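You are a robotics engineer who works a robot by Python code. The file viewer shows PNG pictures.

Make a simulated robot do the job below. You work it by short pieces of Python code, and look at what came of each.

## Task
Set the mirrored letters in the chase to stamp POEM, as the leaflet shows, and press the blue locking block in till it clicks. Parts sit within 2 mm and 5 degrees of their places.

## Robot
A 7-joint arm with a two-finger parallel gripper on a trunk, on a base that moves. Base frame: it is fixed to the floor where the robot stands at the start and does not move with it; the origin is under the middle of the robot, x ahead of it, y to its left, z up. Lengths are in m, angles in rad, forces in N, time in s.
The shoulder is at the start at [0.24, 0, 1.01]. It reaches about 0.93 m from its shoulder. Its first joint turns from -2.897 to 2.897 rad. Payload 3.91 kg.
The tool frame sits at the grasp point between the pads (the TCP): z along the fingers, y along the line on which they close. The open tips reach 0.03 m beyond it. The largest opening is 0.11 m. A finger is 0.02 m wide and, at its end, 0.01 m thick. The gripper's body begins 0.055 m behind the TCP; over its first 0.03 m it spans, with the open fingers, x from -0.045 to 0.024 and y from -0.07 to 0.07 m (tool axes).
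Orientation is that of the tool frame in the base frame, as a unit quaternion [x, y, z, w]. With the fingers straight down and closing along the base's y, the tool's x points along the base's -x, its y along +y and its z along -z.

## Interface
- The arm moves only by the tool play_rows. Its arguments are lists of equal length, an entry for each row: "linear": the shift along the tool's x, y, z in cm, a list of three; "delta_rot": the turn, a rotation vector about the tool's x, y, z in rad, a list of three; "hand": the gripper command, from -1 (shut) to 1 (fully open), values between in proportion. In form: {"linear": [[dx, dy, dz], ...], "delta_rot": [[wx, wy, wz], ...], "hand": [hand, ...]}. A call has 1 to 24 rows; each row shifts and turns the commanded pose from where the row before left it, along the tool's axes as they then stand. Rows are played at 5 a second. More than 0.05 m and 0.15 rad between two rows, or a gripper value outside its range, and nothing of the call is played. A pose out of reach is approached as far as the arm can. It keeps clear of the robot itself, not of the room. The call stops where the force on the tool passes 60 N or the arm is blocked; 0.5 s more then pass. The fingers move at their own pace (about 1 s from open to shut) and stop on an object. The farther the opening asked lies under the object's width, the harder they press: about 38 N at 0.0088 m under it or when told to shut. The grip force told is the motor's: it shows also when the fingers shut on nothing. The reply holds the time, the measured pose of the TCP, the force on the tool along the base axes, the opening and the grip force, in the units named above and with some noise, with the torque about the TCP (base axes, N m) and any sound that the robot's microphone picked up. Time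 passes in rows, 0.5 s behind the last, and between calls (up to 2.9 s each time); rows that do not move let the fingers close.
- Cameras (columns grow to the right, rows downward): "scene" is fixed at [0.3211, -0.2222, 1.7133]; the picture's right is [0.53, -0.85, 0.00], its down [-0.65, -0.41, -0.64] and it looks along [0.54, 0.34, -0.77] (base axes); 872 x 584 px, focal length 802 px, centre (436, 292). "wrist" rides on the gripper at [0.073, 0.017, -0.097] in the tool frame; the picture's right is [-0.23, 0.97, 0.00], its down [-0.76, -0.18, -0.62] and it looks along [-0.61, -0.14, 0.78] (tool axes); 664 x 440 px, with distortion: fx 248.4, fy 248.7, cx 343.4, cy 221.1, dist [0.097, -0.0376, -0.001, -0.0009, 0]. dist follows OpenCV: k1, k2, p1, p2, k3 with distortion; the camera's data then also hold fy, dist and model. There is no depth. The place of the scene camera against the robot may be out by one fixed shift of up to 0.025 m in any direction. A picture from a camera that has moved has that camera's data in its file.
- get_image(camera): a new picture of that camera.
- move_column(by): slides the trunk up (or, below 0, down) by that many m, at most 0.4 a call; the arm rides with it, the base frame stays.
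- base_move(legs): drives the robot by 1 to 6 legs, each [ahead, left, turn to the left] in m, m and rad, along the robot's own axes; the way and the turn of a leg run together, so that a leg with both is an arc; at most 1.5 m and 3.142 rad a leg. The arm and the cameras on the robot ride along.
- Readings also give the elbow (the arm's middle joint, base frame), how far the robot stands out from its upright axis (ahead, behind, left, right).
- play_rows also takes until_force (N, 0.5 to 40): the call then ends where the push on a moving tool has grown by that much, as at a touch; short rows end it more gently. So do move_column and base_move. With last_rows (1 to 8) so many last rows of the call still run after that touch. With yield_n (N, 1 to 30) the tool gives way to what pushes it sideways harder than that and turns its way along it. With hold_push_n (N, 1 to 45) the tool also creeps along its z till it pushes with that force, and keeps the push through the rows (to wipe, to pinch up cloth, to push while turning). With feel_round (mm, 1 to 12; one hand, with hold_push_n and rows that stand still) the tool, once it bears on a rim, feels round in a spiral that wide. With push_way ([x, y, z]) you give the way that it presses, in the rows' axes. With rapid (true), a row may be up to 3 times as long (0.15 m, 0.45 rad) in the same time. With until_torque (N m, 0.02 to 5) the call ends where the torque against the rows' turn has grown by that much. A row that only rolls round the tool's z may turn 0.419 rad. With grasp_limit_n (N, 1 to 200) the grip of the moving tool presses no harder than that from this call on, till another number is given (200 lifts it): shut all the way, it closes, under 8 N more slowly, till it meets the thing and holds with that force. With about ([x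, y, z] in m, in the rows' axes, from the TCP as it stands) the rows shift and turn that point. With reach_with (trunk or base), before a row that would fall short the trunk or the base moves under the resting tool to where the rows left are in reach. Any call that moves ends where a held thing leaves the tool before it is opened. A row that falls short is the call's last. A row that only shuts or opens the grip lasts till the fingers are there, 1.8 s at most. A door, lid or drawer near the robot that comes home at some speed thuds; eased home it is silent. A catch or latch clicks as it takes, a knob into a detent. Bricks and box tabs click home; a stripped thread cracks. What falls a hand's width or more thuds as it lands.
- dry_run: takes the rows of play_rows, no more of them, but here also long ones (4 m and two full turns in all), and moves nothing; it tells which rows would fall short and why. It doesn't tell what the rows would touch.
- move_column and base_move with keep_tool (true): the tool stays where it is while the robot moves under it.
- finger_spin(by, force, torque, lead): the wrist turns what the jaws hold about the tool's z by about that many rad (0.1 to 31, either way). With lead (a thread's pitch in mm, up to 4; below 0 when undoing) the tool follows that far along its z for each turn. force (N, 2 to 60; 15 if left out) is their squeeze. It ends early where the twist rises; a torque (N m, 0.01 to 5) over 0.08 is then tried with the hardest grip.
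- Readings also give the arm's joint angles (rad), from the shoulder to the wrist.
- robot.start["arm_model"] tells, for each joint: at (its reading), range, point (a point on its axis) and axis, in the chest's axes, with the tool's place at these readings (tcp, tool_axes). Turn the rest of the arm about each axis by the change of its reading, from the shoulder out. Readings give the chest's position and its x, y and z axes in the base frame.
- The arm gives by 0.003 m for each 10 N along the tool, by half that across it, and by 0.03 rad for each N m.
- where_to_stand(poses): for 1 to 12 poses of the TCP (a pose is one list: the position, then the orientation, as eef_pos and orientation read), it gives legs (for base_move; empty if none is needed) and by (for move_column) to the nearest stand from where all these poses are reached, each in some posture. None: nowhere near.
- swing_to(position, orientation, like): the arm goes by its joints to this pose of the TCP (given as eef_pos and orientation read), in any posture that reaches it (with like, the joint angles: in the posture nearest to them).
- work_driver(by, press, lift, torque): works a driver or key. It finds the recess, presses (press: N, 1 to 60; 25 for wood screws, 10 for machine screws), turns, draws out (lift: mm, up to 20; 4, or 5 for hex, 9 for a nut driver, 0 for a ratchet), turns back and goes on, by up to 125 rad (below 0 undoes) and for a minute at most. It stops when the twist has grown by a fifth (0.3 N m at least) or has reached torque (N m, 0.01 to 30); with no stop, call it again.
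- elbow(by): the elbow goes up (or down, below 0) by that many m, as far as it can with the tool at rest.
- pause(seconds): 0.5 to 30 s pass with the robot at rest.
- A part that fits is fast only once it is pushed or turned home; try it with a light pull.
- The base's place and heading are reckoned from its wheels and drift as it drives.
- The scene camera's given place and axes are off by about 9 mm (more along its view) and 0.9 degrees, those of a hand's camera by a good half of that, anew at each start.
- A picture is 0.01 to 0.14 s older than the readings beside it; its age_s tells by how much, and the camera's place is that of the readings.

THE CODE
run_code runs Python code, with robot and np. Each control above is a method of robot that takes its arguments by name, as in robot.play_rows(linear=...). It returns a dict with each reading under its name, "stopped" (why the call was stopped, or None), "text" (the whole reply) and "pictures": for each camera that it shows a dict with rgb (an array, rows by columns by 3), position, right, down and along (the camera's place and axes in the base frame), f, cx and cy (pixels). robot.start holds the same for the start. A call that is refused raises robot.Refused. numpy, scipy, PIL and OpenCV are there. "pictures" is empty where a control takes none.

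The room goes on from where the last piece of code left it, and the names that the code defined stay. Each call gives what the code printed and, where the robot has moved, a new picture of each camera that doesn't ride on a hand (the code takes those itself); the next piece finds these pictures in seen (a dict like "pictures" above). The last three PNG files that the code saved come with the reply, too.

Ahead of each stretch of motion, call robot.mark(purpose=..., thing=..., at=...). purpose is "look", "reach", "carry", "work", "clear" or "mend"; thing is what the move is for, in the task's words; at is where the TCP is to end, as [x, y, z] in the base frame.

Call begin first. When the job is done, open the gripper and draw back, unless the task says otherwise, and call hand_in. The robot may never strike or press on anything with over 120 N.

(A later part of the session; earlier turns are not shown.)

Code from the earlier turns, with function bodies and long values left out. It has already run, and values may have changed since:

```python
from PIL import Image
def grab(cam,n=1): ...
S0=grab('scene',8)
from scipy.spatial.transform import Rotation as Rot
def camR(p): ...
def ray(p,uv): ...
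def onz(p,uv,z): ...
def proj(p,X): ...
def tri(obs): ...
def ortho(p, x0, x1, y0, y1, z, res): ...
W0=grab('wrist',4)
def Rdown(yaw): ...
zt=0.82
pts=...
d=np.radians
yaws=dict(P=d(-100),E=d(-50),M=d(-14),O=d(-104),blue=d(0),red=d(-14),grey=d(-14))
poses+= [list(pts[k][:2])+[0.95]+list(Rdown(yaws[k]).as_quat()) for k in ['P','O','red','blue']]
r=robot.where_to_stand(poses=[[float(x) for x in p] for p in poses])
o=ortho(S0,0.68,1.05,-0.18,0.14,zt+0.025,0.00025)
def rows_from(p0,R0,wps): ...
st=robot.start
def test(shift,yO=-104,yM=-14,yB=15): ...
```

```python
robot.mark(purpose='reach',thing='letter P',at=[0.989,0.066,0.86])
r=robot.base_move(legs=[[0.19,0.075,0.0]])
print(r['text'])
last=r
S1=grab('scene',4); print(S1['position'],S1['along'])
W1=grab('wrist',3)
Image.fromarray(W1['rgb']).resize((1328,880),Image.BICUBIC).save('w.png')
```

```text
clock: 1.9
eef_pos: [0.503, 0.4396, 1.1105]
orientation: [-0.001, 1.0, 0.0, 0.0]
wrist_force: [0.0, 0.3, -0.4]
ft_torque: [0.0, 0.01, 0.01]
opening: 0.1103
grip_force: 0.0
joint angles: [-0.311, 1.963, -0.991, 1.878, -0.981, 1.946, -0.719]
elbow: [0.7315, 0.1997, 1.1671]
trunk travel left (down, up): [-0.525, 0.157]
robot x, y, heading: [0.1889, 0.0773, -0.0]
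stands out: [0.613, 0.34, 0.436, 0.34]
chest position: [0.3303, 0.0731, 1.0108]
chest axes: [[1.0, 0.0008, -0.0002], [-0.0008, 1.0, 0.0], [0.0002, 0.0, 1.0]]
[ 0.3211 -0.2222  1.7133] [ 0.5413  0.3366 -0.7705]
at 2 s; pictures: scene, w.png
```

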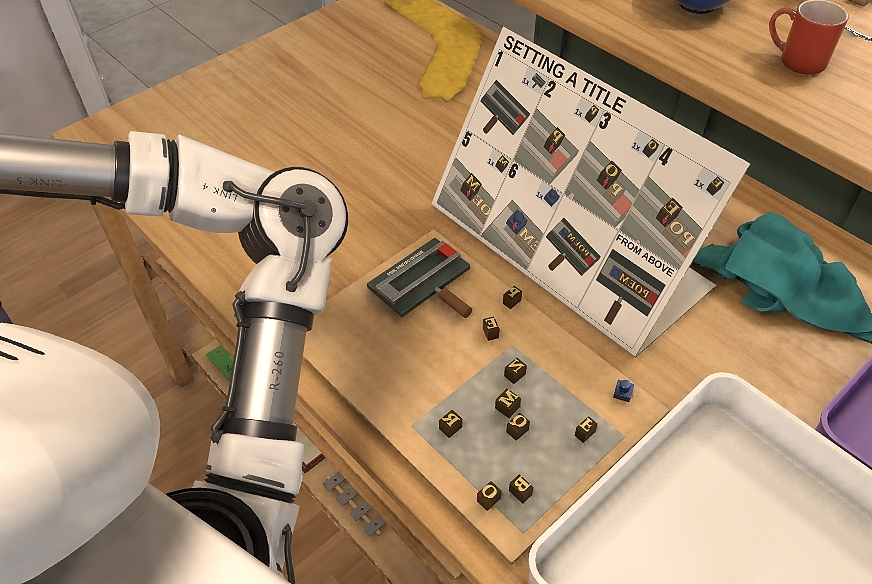

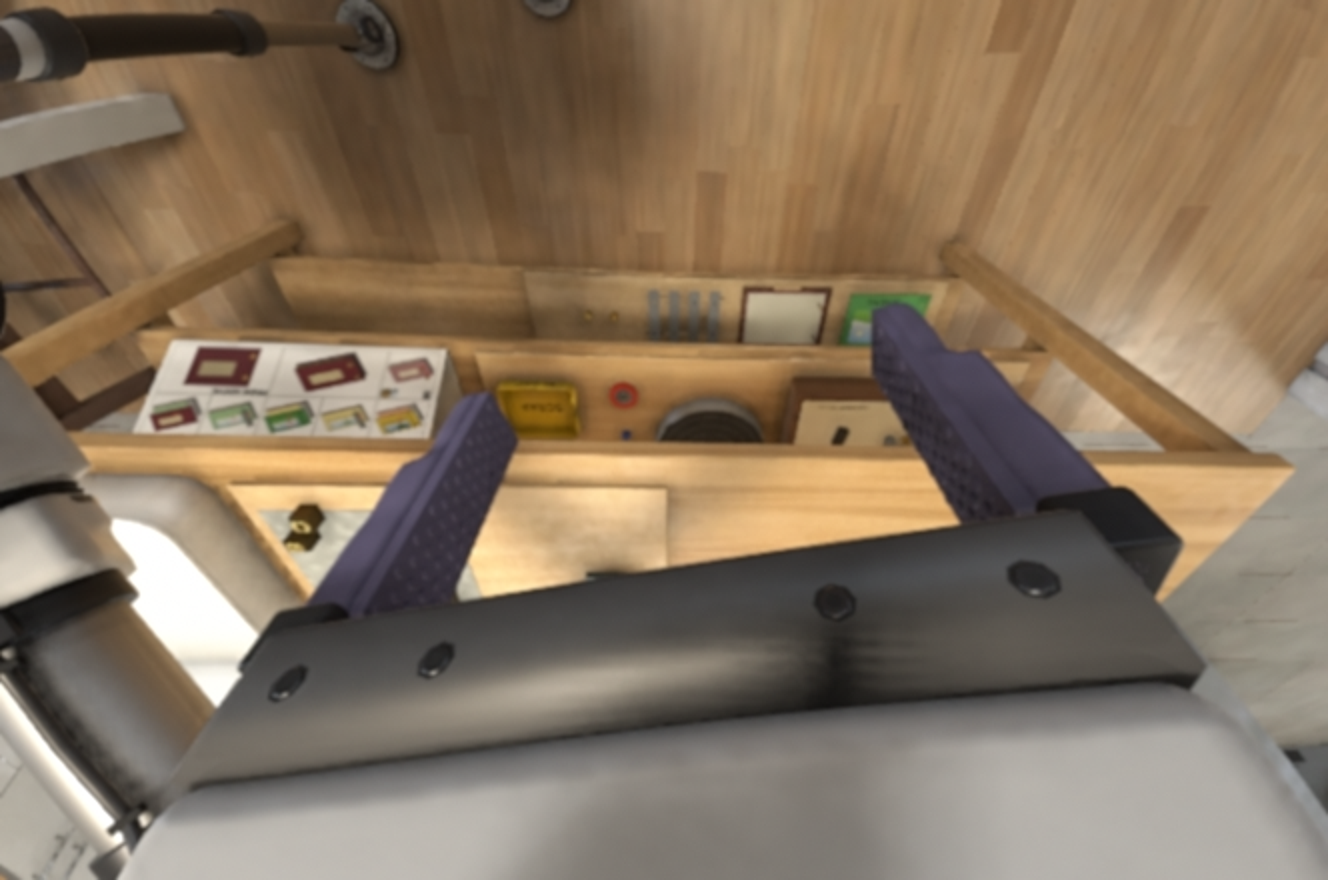

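```python
print(tri([(S0,(280.5,331)),(W1,(333.2,244.3))]))
print(tri([(S0,(513,562)),(W1,(114,242))]))
print(tri([(S0,(52,134)),(W1,(647,233))]))
print(tri([(W0,(644.5,284)),(W1,(647,233))]))
print(tri([(S0,(489.5,491)),(W1,(151.5,262))]))
Image.fromarray(W1['rgb']).crop((90,220,350,320)).resize((1560,600),Image.BICUBIC).save('w.png')
```

```text
(array([0.80218737, 0.34059155, 0.78988882]), [array([ 0.8, -8.1]), array([-2.6, -4.4])])
(array([ 0.6818835 , -0.10919853,  0.79361104]), [array([  3.5, -11. ]), array([-3.7, -5.3])])
(array([0.93000531, 0.98715614, 0.78227369]), [array([-5.3, -5.9]), array([-8.7, -2.4])])
(array([0.92517636, 0.99047947, 0.79627267]), [array([-0.1, -0.1]), array([0., 0.])])
(array([ 0.73421657, -0.0456834 ,  0.81807692]), [array([  2.8, -10.6]), array([-3.3, -5.2])])
at 2 s; pictures: w.png
```

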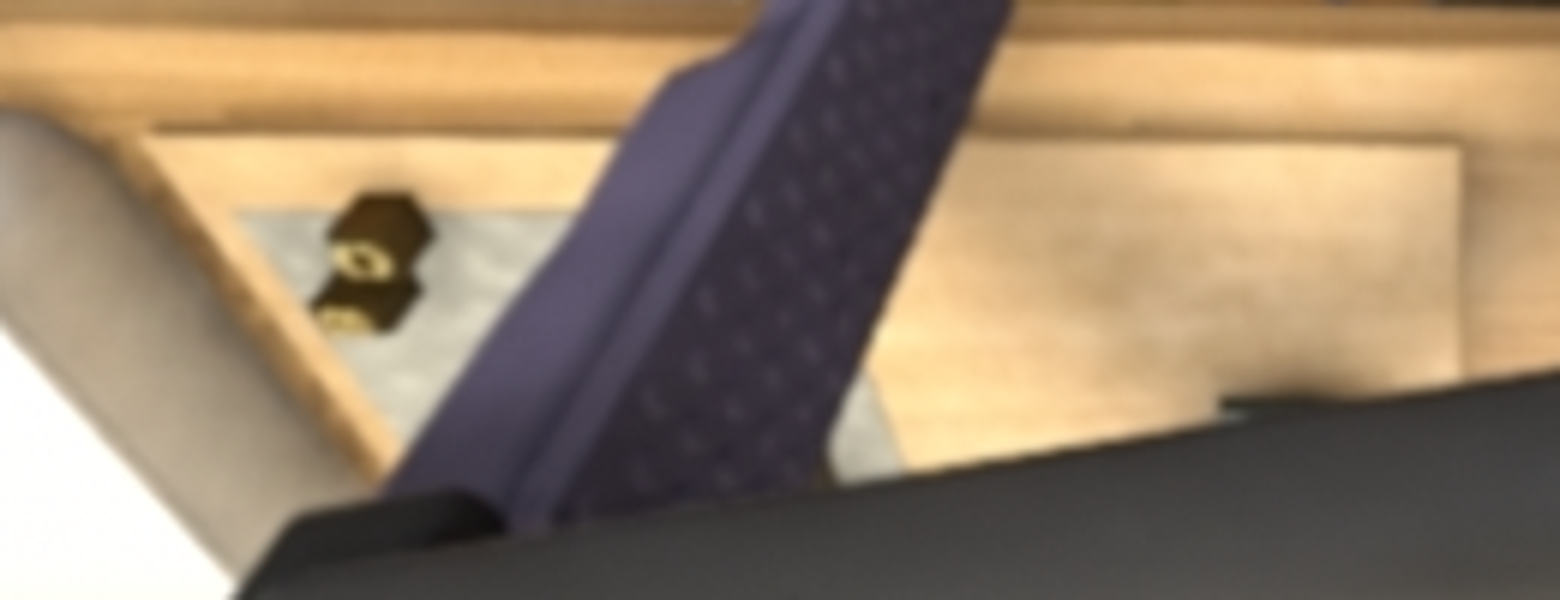

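```python
from scipy.spatial.transform import Slerp
from scipy.interpolate import CubicSpline, PchipInterpolator
def H(op): return float(np.clip(op/0.11*2-1,-1,1))
def pose(r=None):
    r=r or last
    return np.array(r['eef_pos'],float),Rot.from_quat(r['orientation'])
def yaw_of(R):
    y=R.apply([0,1,0]); return np.degrees(np.arctan2(y[1],y[0]))-90
state=dict(hand=1.0)
LOG=[]
def play(wps,hands,dry=False,start=None,**kw):
    global last
    p0,R0=start or pose()
    lin,rot=rows_from(p0,R0,wps)
    if dry:
        r=robot.dry_run(linear=lin,delta_rot=rot,hand=hands); print('dry:',r['text']); return r
    r=robot.play_rows(linear=lin,delta_rot=rot,hand=[float(h) for h in hands],**kw)
    last=r; state['hand']=hands[-1]; LOG.append({k:v for k,v in r.items() if k!='pictures'})
    p,R=pose()
    print('t',r['clock'],'pos',p,'err mm',np.round((p-wps[-1][0])*1000,1),'rot err deg',np.degrees((R*wps[-1][1].inv()).as_rotvec()).round(2),'yaw',round(yaw_of(R),2),'F',r['wrist_force'],'T',r['ft_torque'],'open',r['opening'],'grip',r['grip_force'],'stopped',r['stopped'])
    extra=[l for l in r['text'].split('\n') if l.split(':')[0] not in ('clock','eef_pos','orientation','wrist_force','ft_torque','opening','grip_force','elbow','trunk travel left (down, up)','robot x, y, heading','stands out','chest position','chest axes')]
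    print('  ',extra)
    return r
def smooth(n):
    t=np.linspace(0,1,n+1)[1:]; return 0.5*t*t*(3-2*t)+0.5*(0.5-0.5*np.cos(np.pi*t))
def bez(P,s):
    P=[np.array(p,float) for p in P]
    while len(P)>1: P=[a*(1-s)+b*s for a,b in zip(P[:-1],P[1:])]
    return P[0]
def curve(ctrl,R1,n,rot_range=(0,1),start=None):
    p0,R0=start or pose()
    rv=(R1*R0.inv()).as_rotvec()
    out=[]
    for s in smooth(n):
        u=np.clip((s-rot_range[0])/(rot_range[1]-rot_range[0]),0,1)
        out.append((bez([p0]+list(ctrl),s),Rot.from_rotvec(rv*u)*R0))
    return out
VIEWS={}
def snap(name,n=4,scale=2):
    w=grab('wrist',n); p,R=pose(); w['tcp']=p; w['R']=R; w['opening']=last['opening']; VIEWS[name]=w
    Image.fromarray(w['rgb']).resize((664*scale,440*scale),Image.BICUBIC).save('w.png')
    return w
wps=curve([(0.80,0.33,1.05),(0.96,0.215,0.925)],Rdown(d(-25)),19)
hands=list(np.linspace(1,H(0.07),19))
r=play(wps,hands,dry=True)
if 'every row' in r['text']:
    play(wps,hands); print(last['elbow'],last['chest position']); w=snap('c1')
```

```text
dry: every row is in reach
t 6.1 pos [0.9608 0.2145 0.9249] err mm [ 0.8 -0.5 -0.1] rot err deg [0.02 0.11 0.04] yaw -24.96 F [-0.4, 0.3, 0.0] T [0.02, 0.01, 0.0] open 0.0699 grip 0.0 stopped None
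   ['joint angles: [0.536, 1.742, -1.436, 1.557, -1.398, 1.705, -1.66]', "joints allow a turn about the tool's z of: [4.712, -1.222]"]
[0.7531, -0.0752, 1.0776] [0.3307, 0.0733, 1.0107]
at 6 s; pictures: scene, w.png
```

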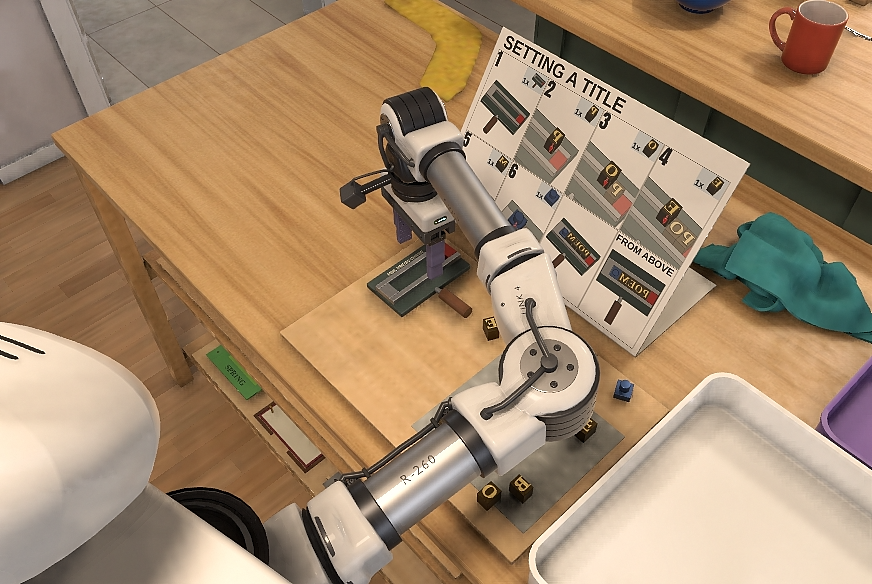

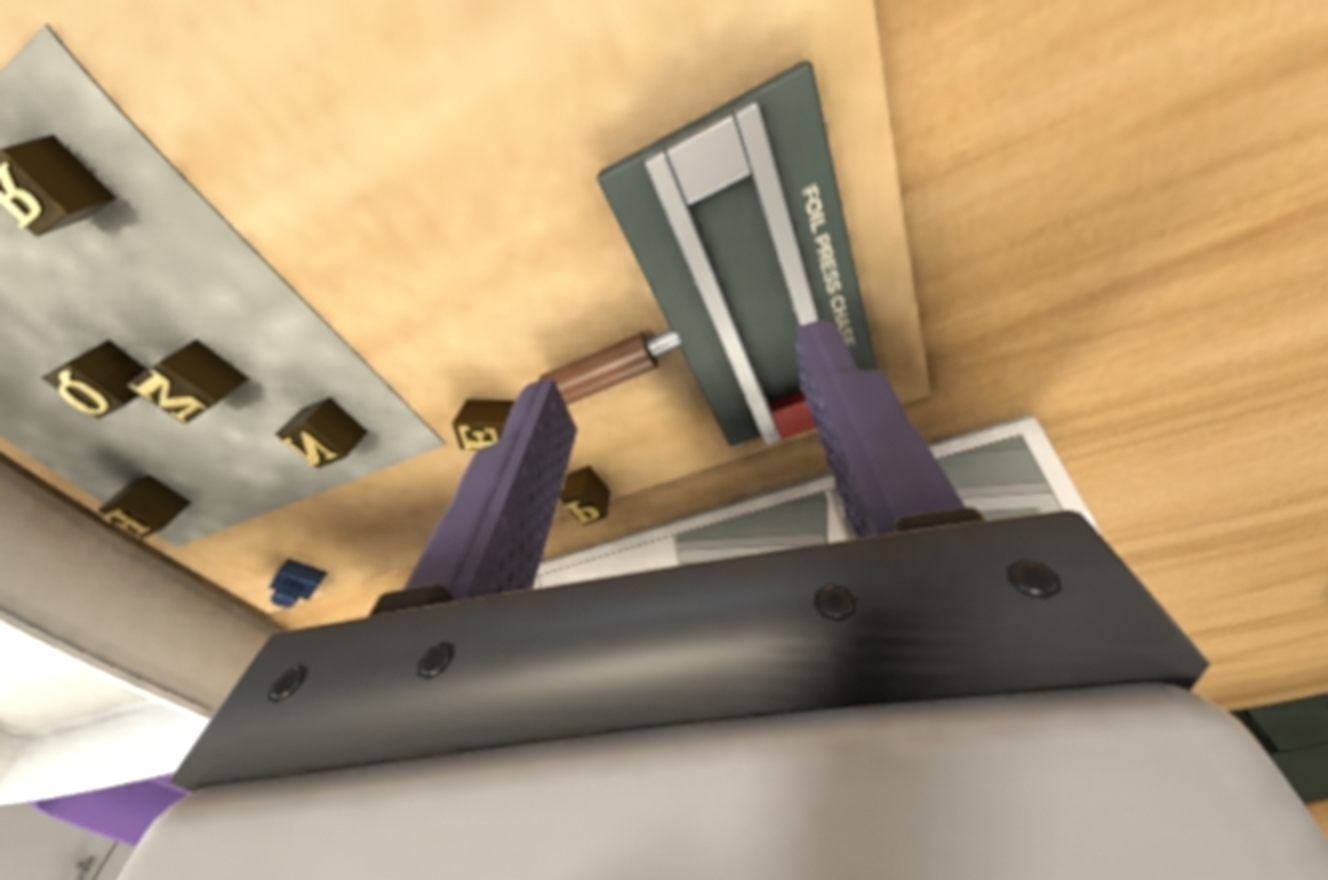

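```python
w=VIEWS['c1']
zt=0.797
A=onz(S0,(432,204),zt)[0];B=onz(S0,(635,356),zt)[0]
e=(A-B)/np.linalg.norm(A-B); nrm=np.array([e[1],-e[0],0]); print(A,B,e,nrm)
for base,uv in [(A,(502.5,27)),(B,(750,163))]:
    r_=ray(S0,uv)[0];o=S0['position'];t=((base-o)@e)/(r_@e);X=o+t*r_
    print(X,'back',(X-base)@nrm,'up',X[2]-zt,'lean',np.degrees(np.arctan2((X-base)@nrm,X[2]-zt)))
Pp=onz(S0,(513,291.5),zt+0.025)[0]; print(Pp,(Pp-A)@nrm)
print('wrist: P',onz(w,(291,254),zt+.025),'leaf corner',onz(w,(516,208.5),zt),'board corner',onz(w,(465,198),zt), 'red',onz(w,(397,212),zt+.016))
print(tri([(W1,(333.2,244.3)),(S0,(280.5,331))]))
im=Image.fromarray(w['rgb'])
im.crop((280,20,470,230)).resize((1140,1260),Image.BICUBIC).save('a.png')
im.crop((0,150,320,320)).resize((1600,850),Image.BICUBIC).save('b.png')
o=ortho(w,0.75,1.12,-0.18,0.32,zt+0.025,0.0004)
Image.fromarray(o).save('o.png')
```

```text
[1.11950326 0.28195028 0.797     ] [ 1.01284566 -0.11788129  0.797     ] [2.57743514e-01 9.66213372e-01 2.68291051e-16] [ 0.96621337 -0.25774351  0.        ]
[1.25636848 0.24544062 1.05964209] back 0.14165113838131727 up 0.2626420922495357 lean 28.33938056867393
[ 1.15012736 -0.15450205  1.06418577] back 0.14208217036509233 up 0.26718576740063427 lean 28.00283824558053
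[1.00671005 0.07333925 0.822     ] -0.05521416069801029
wrist: P [[1.02839314 0.08528461 0.822     ]] leaf corner [[1.14477117 0.30733695 0.797     ]] board corner [[1.09833383 0.27080499 0.797     ]] red [[1.05821225 0.20932473 0.813     ]]
(array([0.80218737, 0.34059155, 0.78988882]), [array([-2.6, -4.4]), array([ 0.8, -8.1])])
at 6 s; pictures: a.png, b.png, o.png
```

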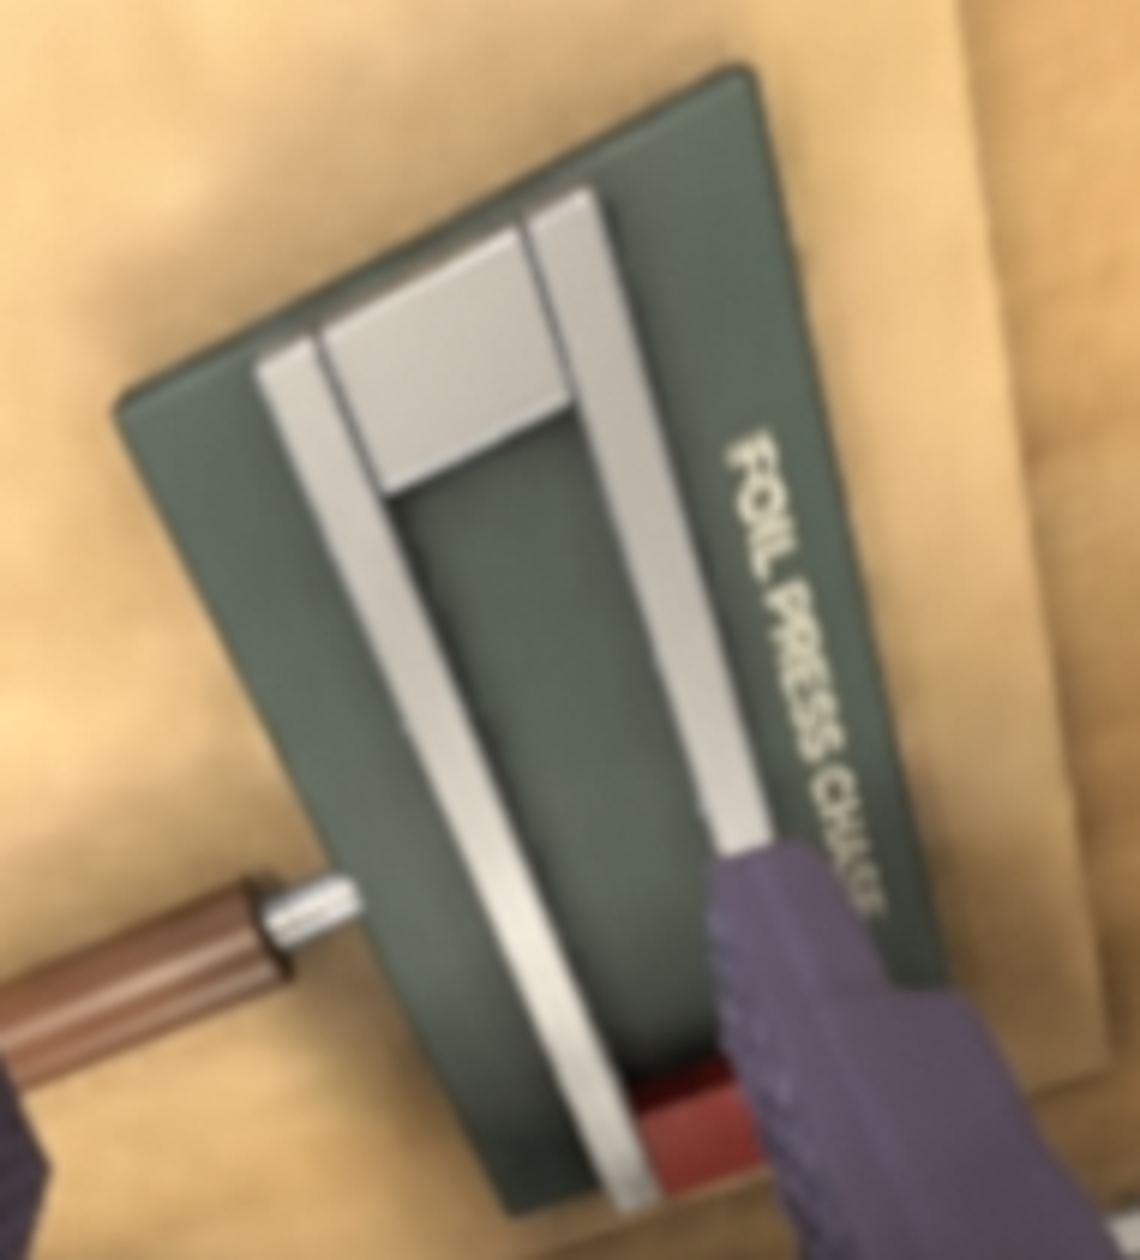

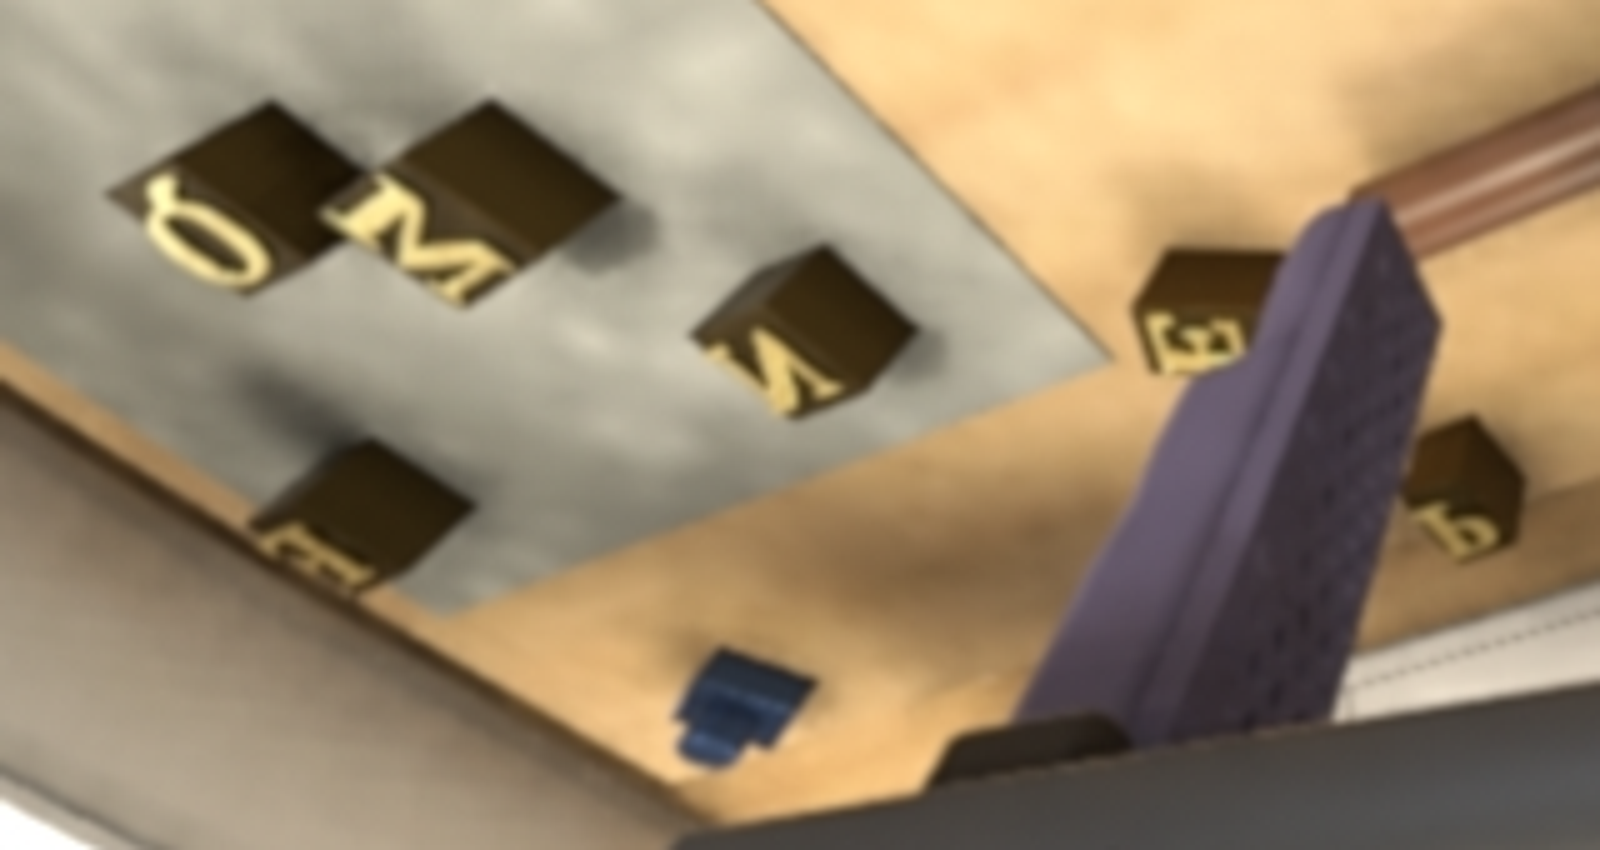

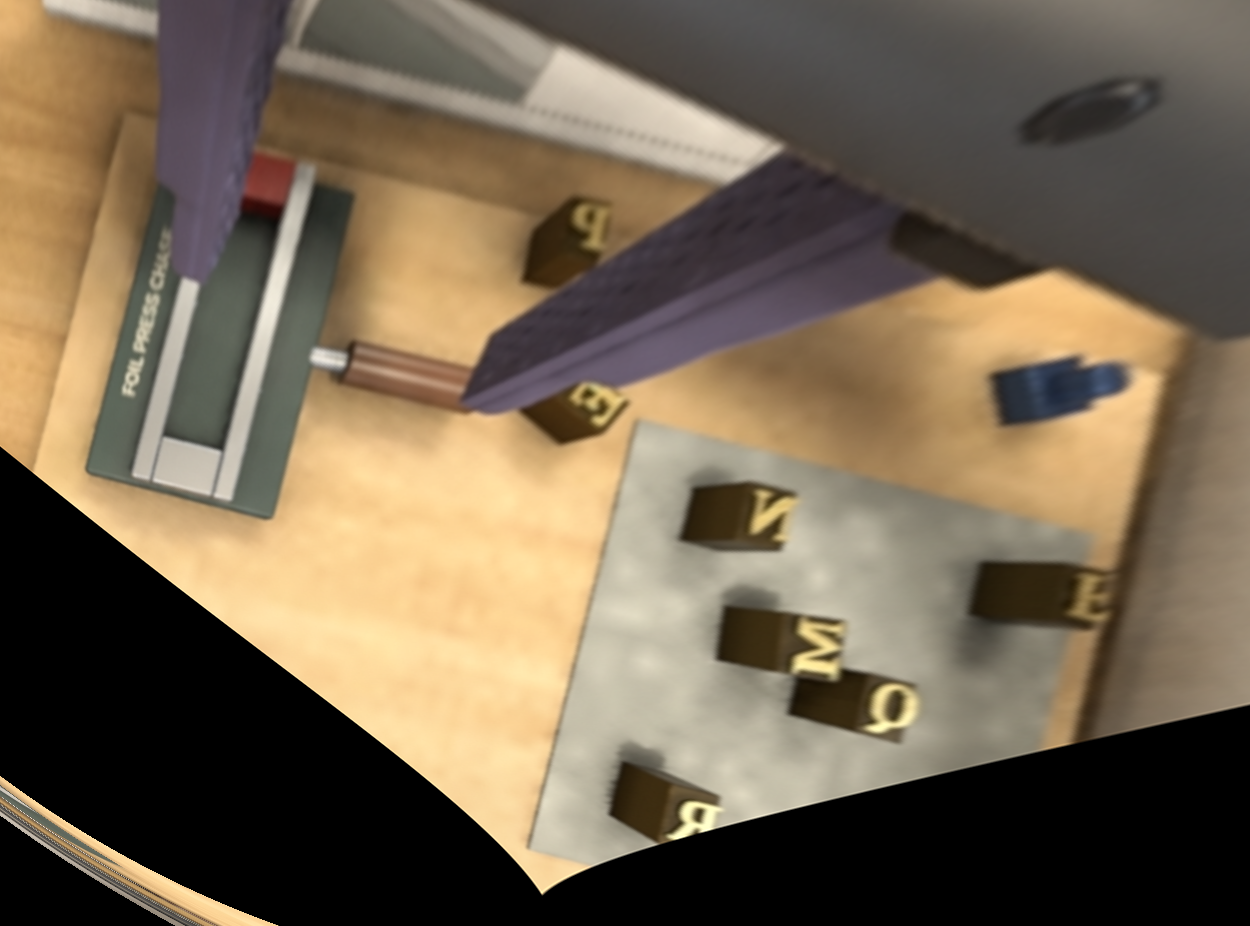

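```python
wps=curve([(1.015,0.10,0.925),(1.027,0.085,0.888)],Rdown(d(-100)),15)
hands=list(np.linspace(H(0.066),H(0.042),15))
r=play(wps,hands,dry=True)
if 'every row' in r['text']:
    play(wps,hands); w=snap('p1')
```

```text
dry: every row is in reach
t 9.6 pos [1.0261 0.0849 0.8881] err mm [-0.9 -0.1  0.1] rot err deg [-0.03 -0.32 -0.3 ] yaw -100.3 F [0.2, 0.0, 0.1] T [0.0, -0.01, -0.01] open 0.0421 grip 0.1 stopped None
   ['joint angles: [0.679, 1.73, -1.546, 1.379, -1.422, 1.623, -0.688]', "joints allow a turn about the tool's z of: [3.84, -2.269]"]
at 10 s; pictures: scene, w.png
```

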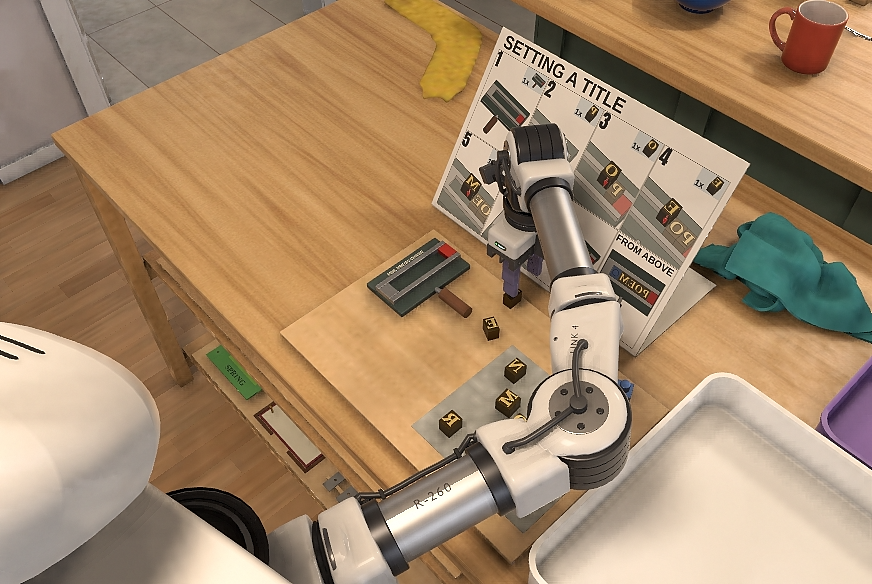

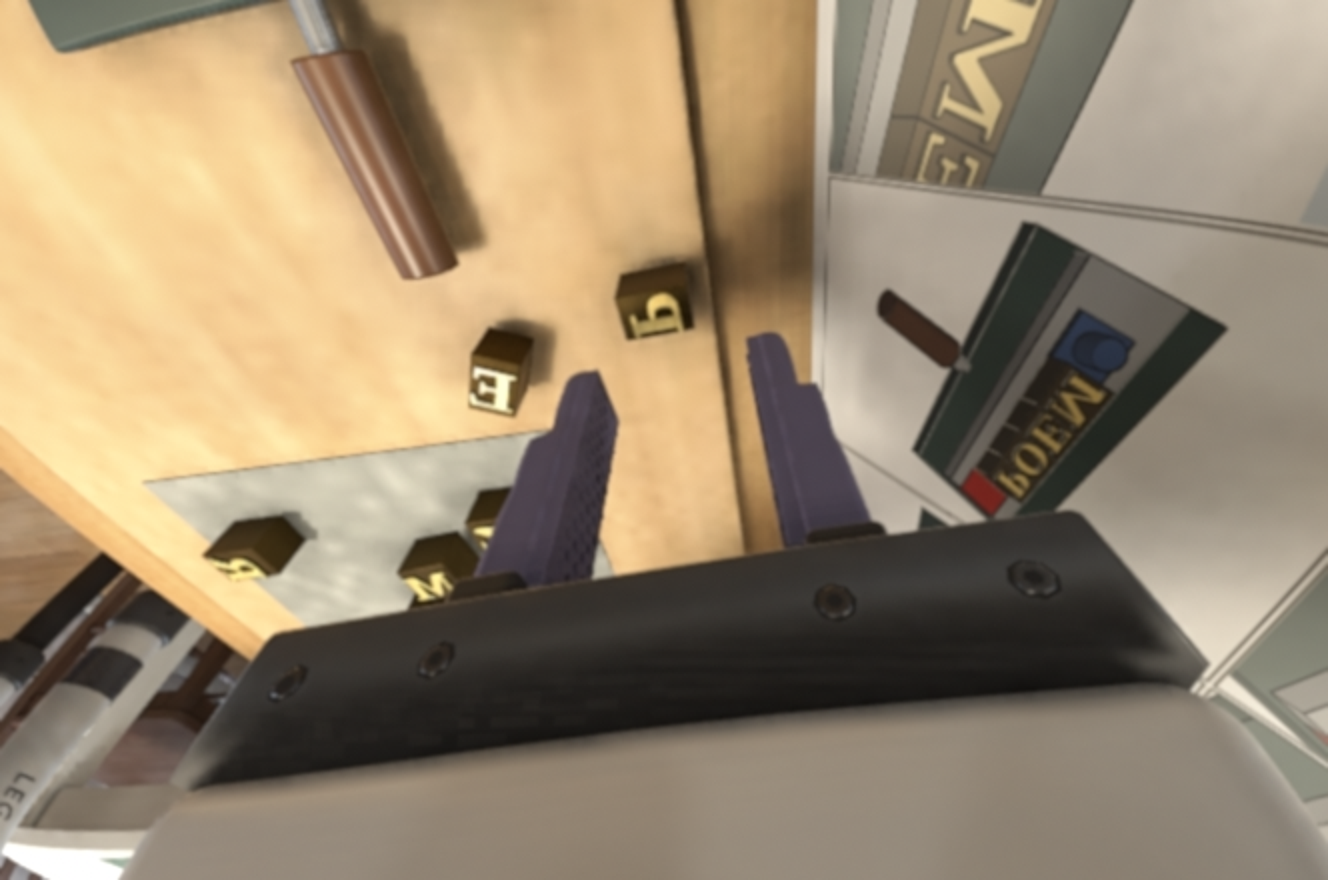

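```python
from PIL import ImageDraw
def zoom(p,box,s=8,name='a.png',pts=None,segs=None,gamma=1.0,grid=10,save=True):
    x0,y0,x1,y1=box
    a=p['rgb']
    if gamma!=1: a=(255*(a/255.)**gamma).astype(np.uint8)
    im=Image.fromarray(a).crop(box).resize(((x1-x0)*s,(y1-y0)*s),Image.BICUBIC)
    dr=ImageDraw.Draw(im)
    T=lambda u,v:((u-x0+.5)*s,(v-y0+.5)*s)
    if grid:
        for x in range((x0//grid+1)*grid,x1,grid):
            dr.text((T(x,0)[0]-8,0),str(x),fill=(0,255,255))
            for y in range((y0//grid+1)*grid,y1,grid):
                u,v=T(x,y); dr.rectangle((u-1,v-1,u,v),fill=(0,255,255))
        for y in range((y0//grid+1)*grid,y1,grid): dr.text((0,T(0,y)[1]-5),str(y),fill=(0,255,255))
    for q in (pts if pts is not None else []):
        u,v=T(*q); dr.ellipse((u-2,v-2,u+2,v+2),outline=(255,0,0))
    for sg in (segs or []):
        dr.line([T(*q) for q in sg],fill=(255,0,255),width=1)
    if save: im.save(name)
    return im
W0['tcp'],W0['R']=np.array(st['eef_pos']),Rot.from_quat(st['orientation']);W0['opening']=0.1103
W1['tcp'],W1['R']=np.array([0.503,0.4396,1.1105]),Rot.from_quat([-0.001,1,0,0]);W1['opening']=0.1103
for nm,w in [('W0',W0),('W1',W1)]+list(VIEWS.items()):
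    print(nm,w['R'].inv().apply(w['position']-w['tcp']).round(4),(w['R'].inv().as_matrix()@camR(w)).T.round(4).tolist())
w=VIEWS['p1']
zoom(w,(225,115,415,235),8,'a.png',gamma=0.7)
zoom(VIEWS['c1'],(215,145,455,275),6,'b.png',gamma=0.7)
```

```text
W0 [ 0.073   0.0185 -0.0977] [[-0.2269, 0.9739, 0.0005], [-0.7609, -0.1771, -0.6242], [-0.6078, -0.142, 0.7813]]
W1 [ 0.0723  0.0171 -0.0977] [[-0.2281, 0.9735, -0.0006], [-0.7615, -0.1788, -0.623], [-0.6067, -0.1417, 0.7822]]
c1 [ 0.073   0.017  -0.0977] [[-0.2274, 0.9738, -0.001], [-0.761, -0.1784, -0.6238], [-0.6075, -0.1412, 0.7816]]
p1 [ 0.0726  0.0181 -0.0966] [[-0.2253, 0.9743, 0.0014], [-0.7615, -0.1751, -0.624], [-0.6077, -0.1416, 0.7814]]
at 10 s; pictures: a.png, b.png
```

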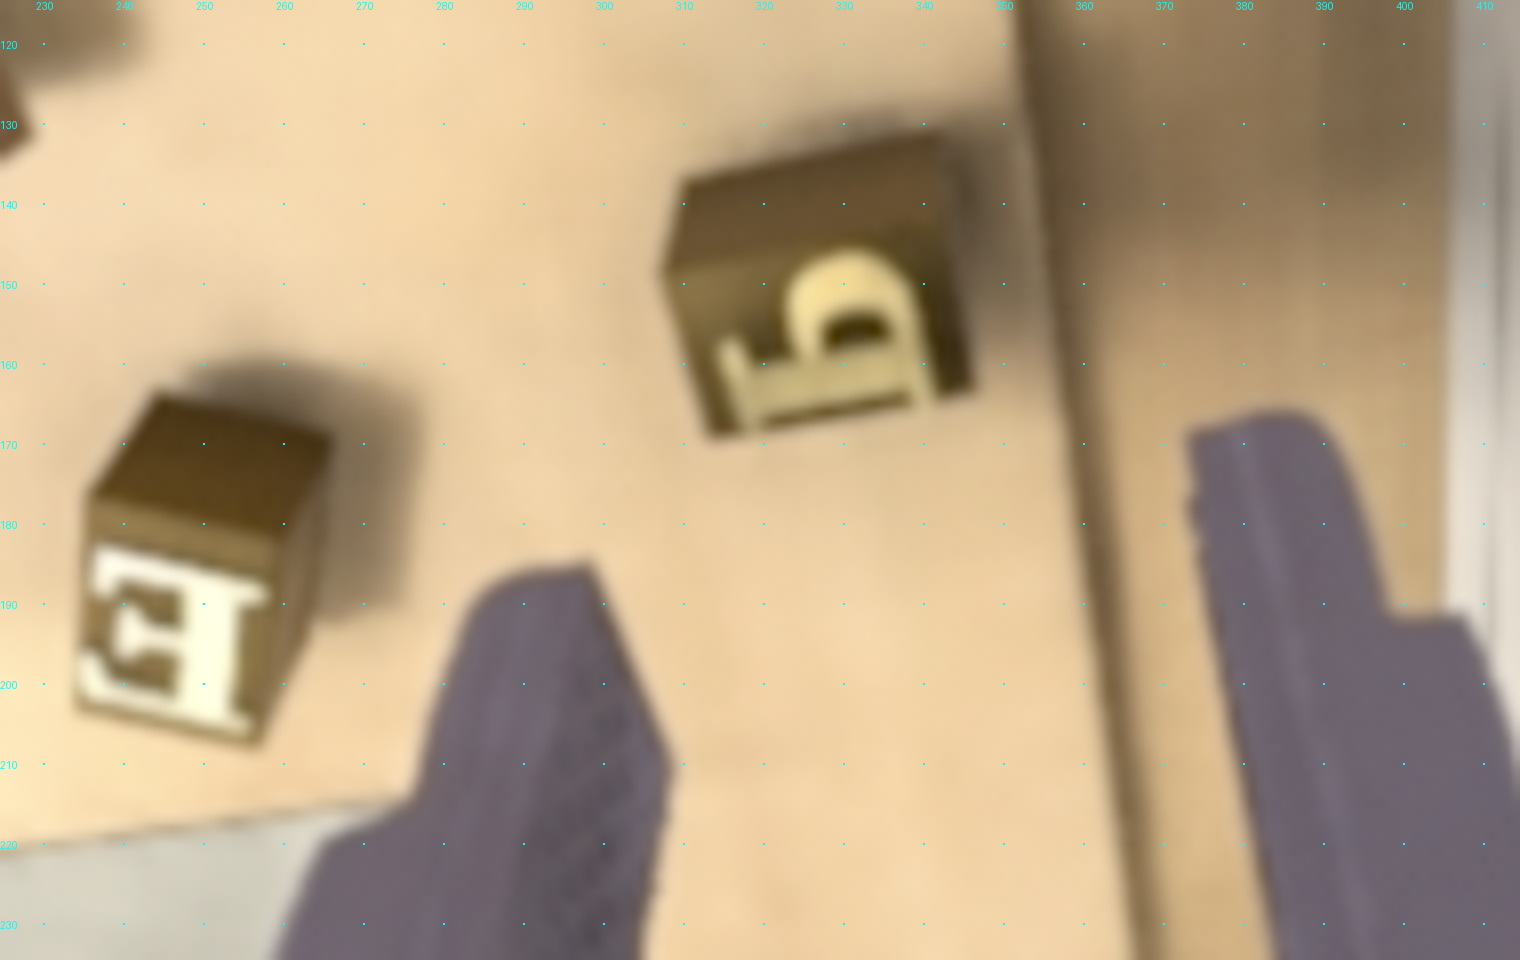

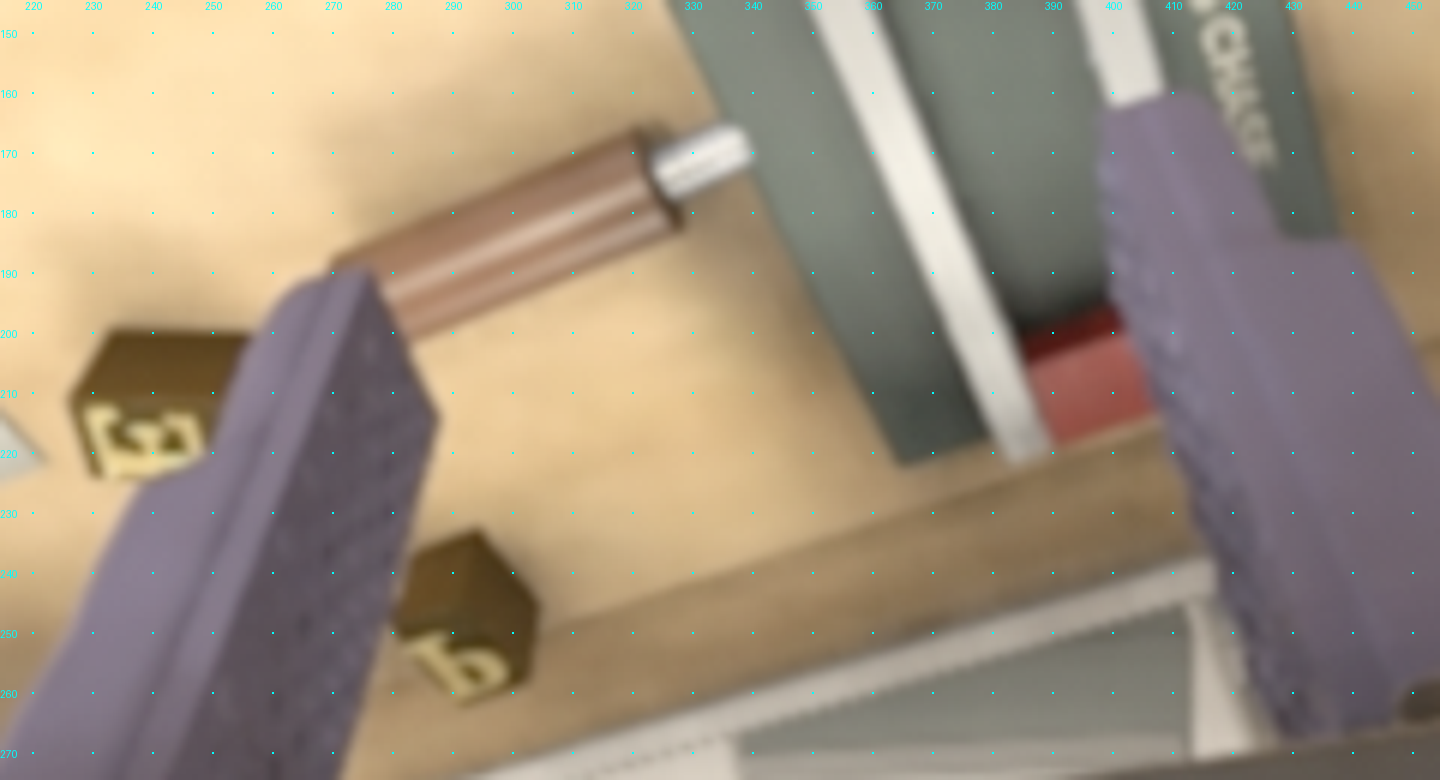

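```python
ps=[];rs=[]
for i in range(12):
    g=robot.get_image(camera='wrist'); p=g['pictures']['wrist']; ps.append(p['position']); rs.append(np.r_[p['right'],p['along']])
print(g['text'],g['taken'])
print(np.std(ps,0),np.mean(ps,0),np.std(rs,0),VIEWS['p1']['position'])
print(last['text'])
zoom(VIEWS['p1'],(0,0,260,310),5,'a.png',gamma=0.8)
zoom(VIEWS['c1'],(0,0,240,310),5,'b.png',gamma=0.8)
zoom(S0,(400,270,640,540),5,'c.png',gamma=0.8)
```

```text
taken 
[0. 0. 0.] [1.0563 0.1531 0.9848] [2.22044605e-16 1.11022302e-16 8.67361738e-19 5.55111512e-17
 1.11022302e-16 1.11022302e-16] [1.0563 0.1531 0.9848]
clock: 9.6
eef_pos: [1.0261, 0.0849, 0.8881]
orientation: [0.768, 0.641, 0.002, 0.002]
wrist_force: [0.2, 0.0, 0.1]
ft_torque: [0.0, -0.01, -0.01]
opening: 0.0421
grip_force: 0.1
joint angles: [0.679, 1.73, -1.546, 1.379, -1.422, 1.623, -0.688]
elbow: [0.7293, -0.1239, 1.0678]
joints allow a turn about the tool's z of: [3.84, -2.269]
trunk travel left (down, up): [-0.525, 0.157]
robot x, y, heading: [0.1958, 0.0713, -0.003]
stands out: [0.895, 0.34, 0.34, 0.34]
chest position: [0.3306, 0.0733, 1.0107]
chest axes: [[1.0, 0.0008, 0.0], [-0.0008, 1.0, 0.0], [0.0, 0.0, 1.0]]
at 10 s; pictures: a.png, b.png, c.png
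```

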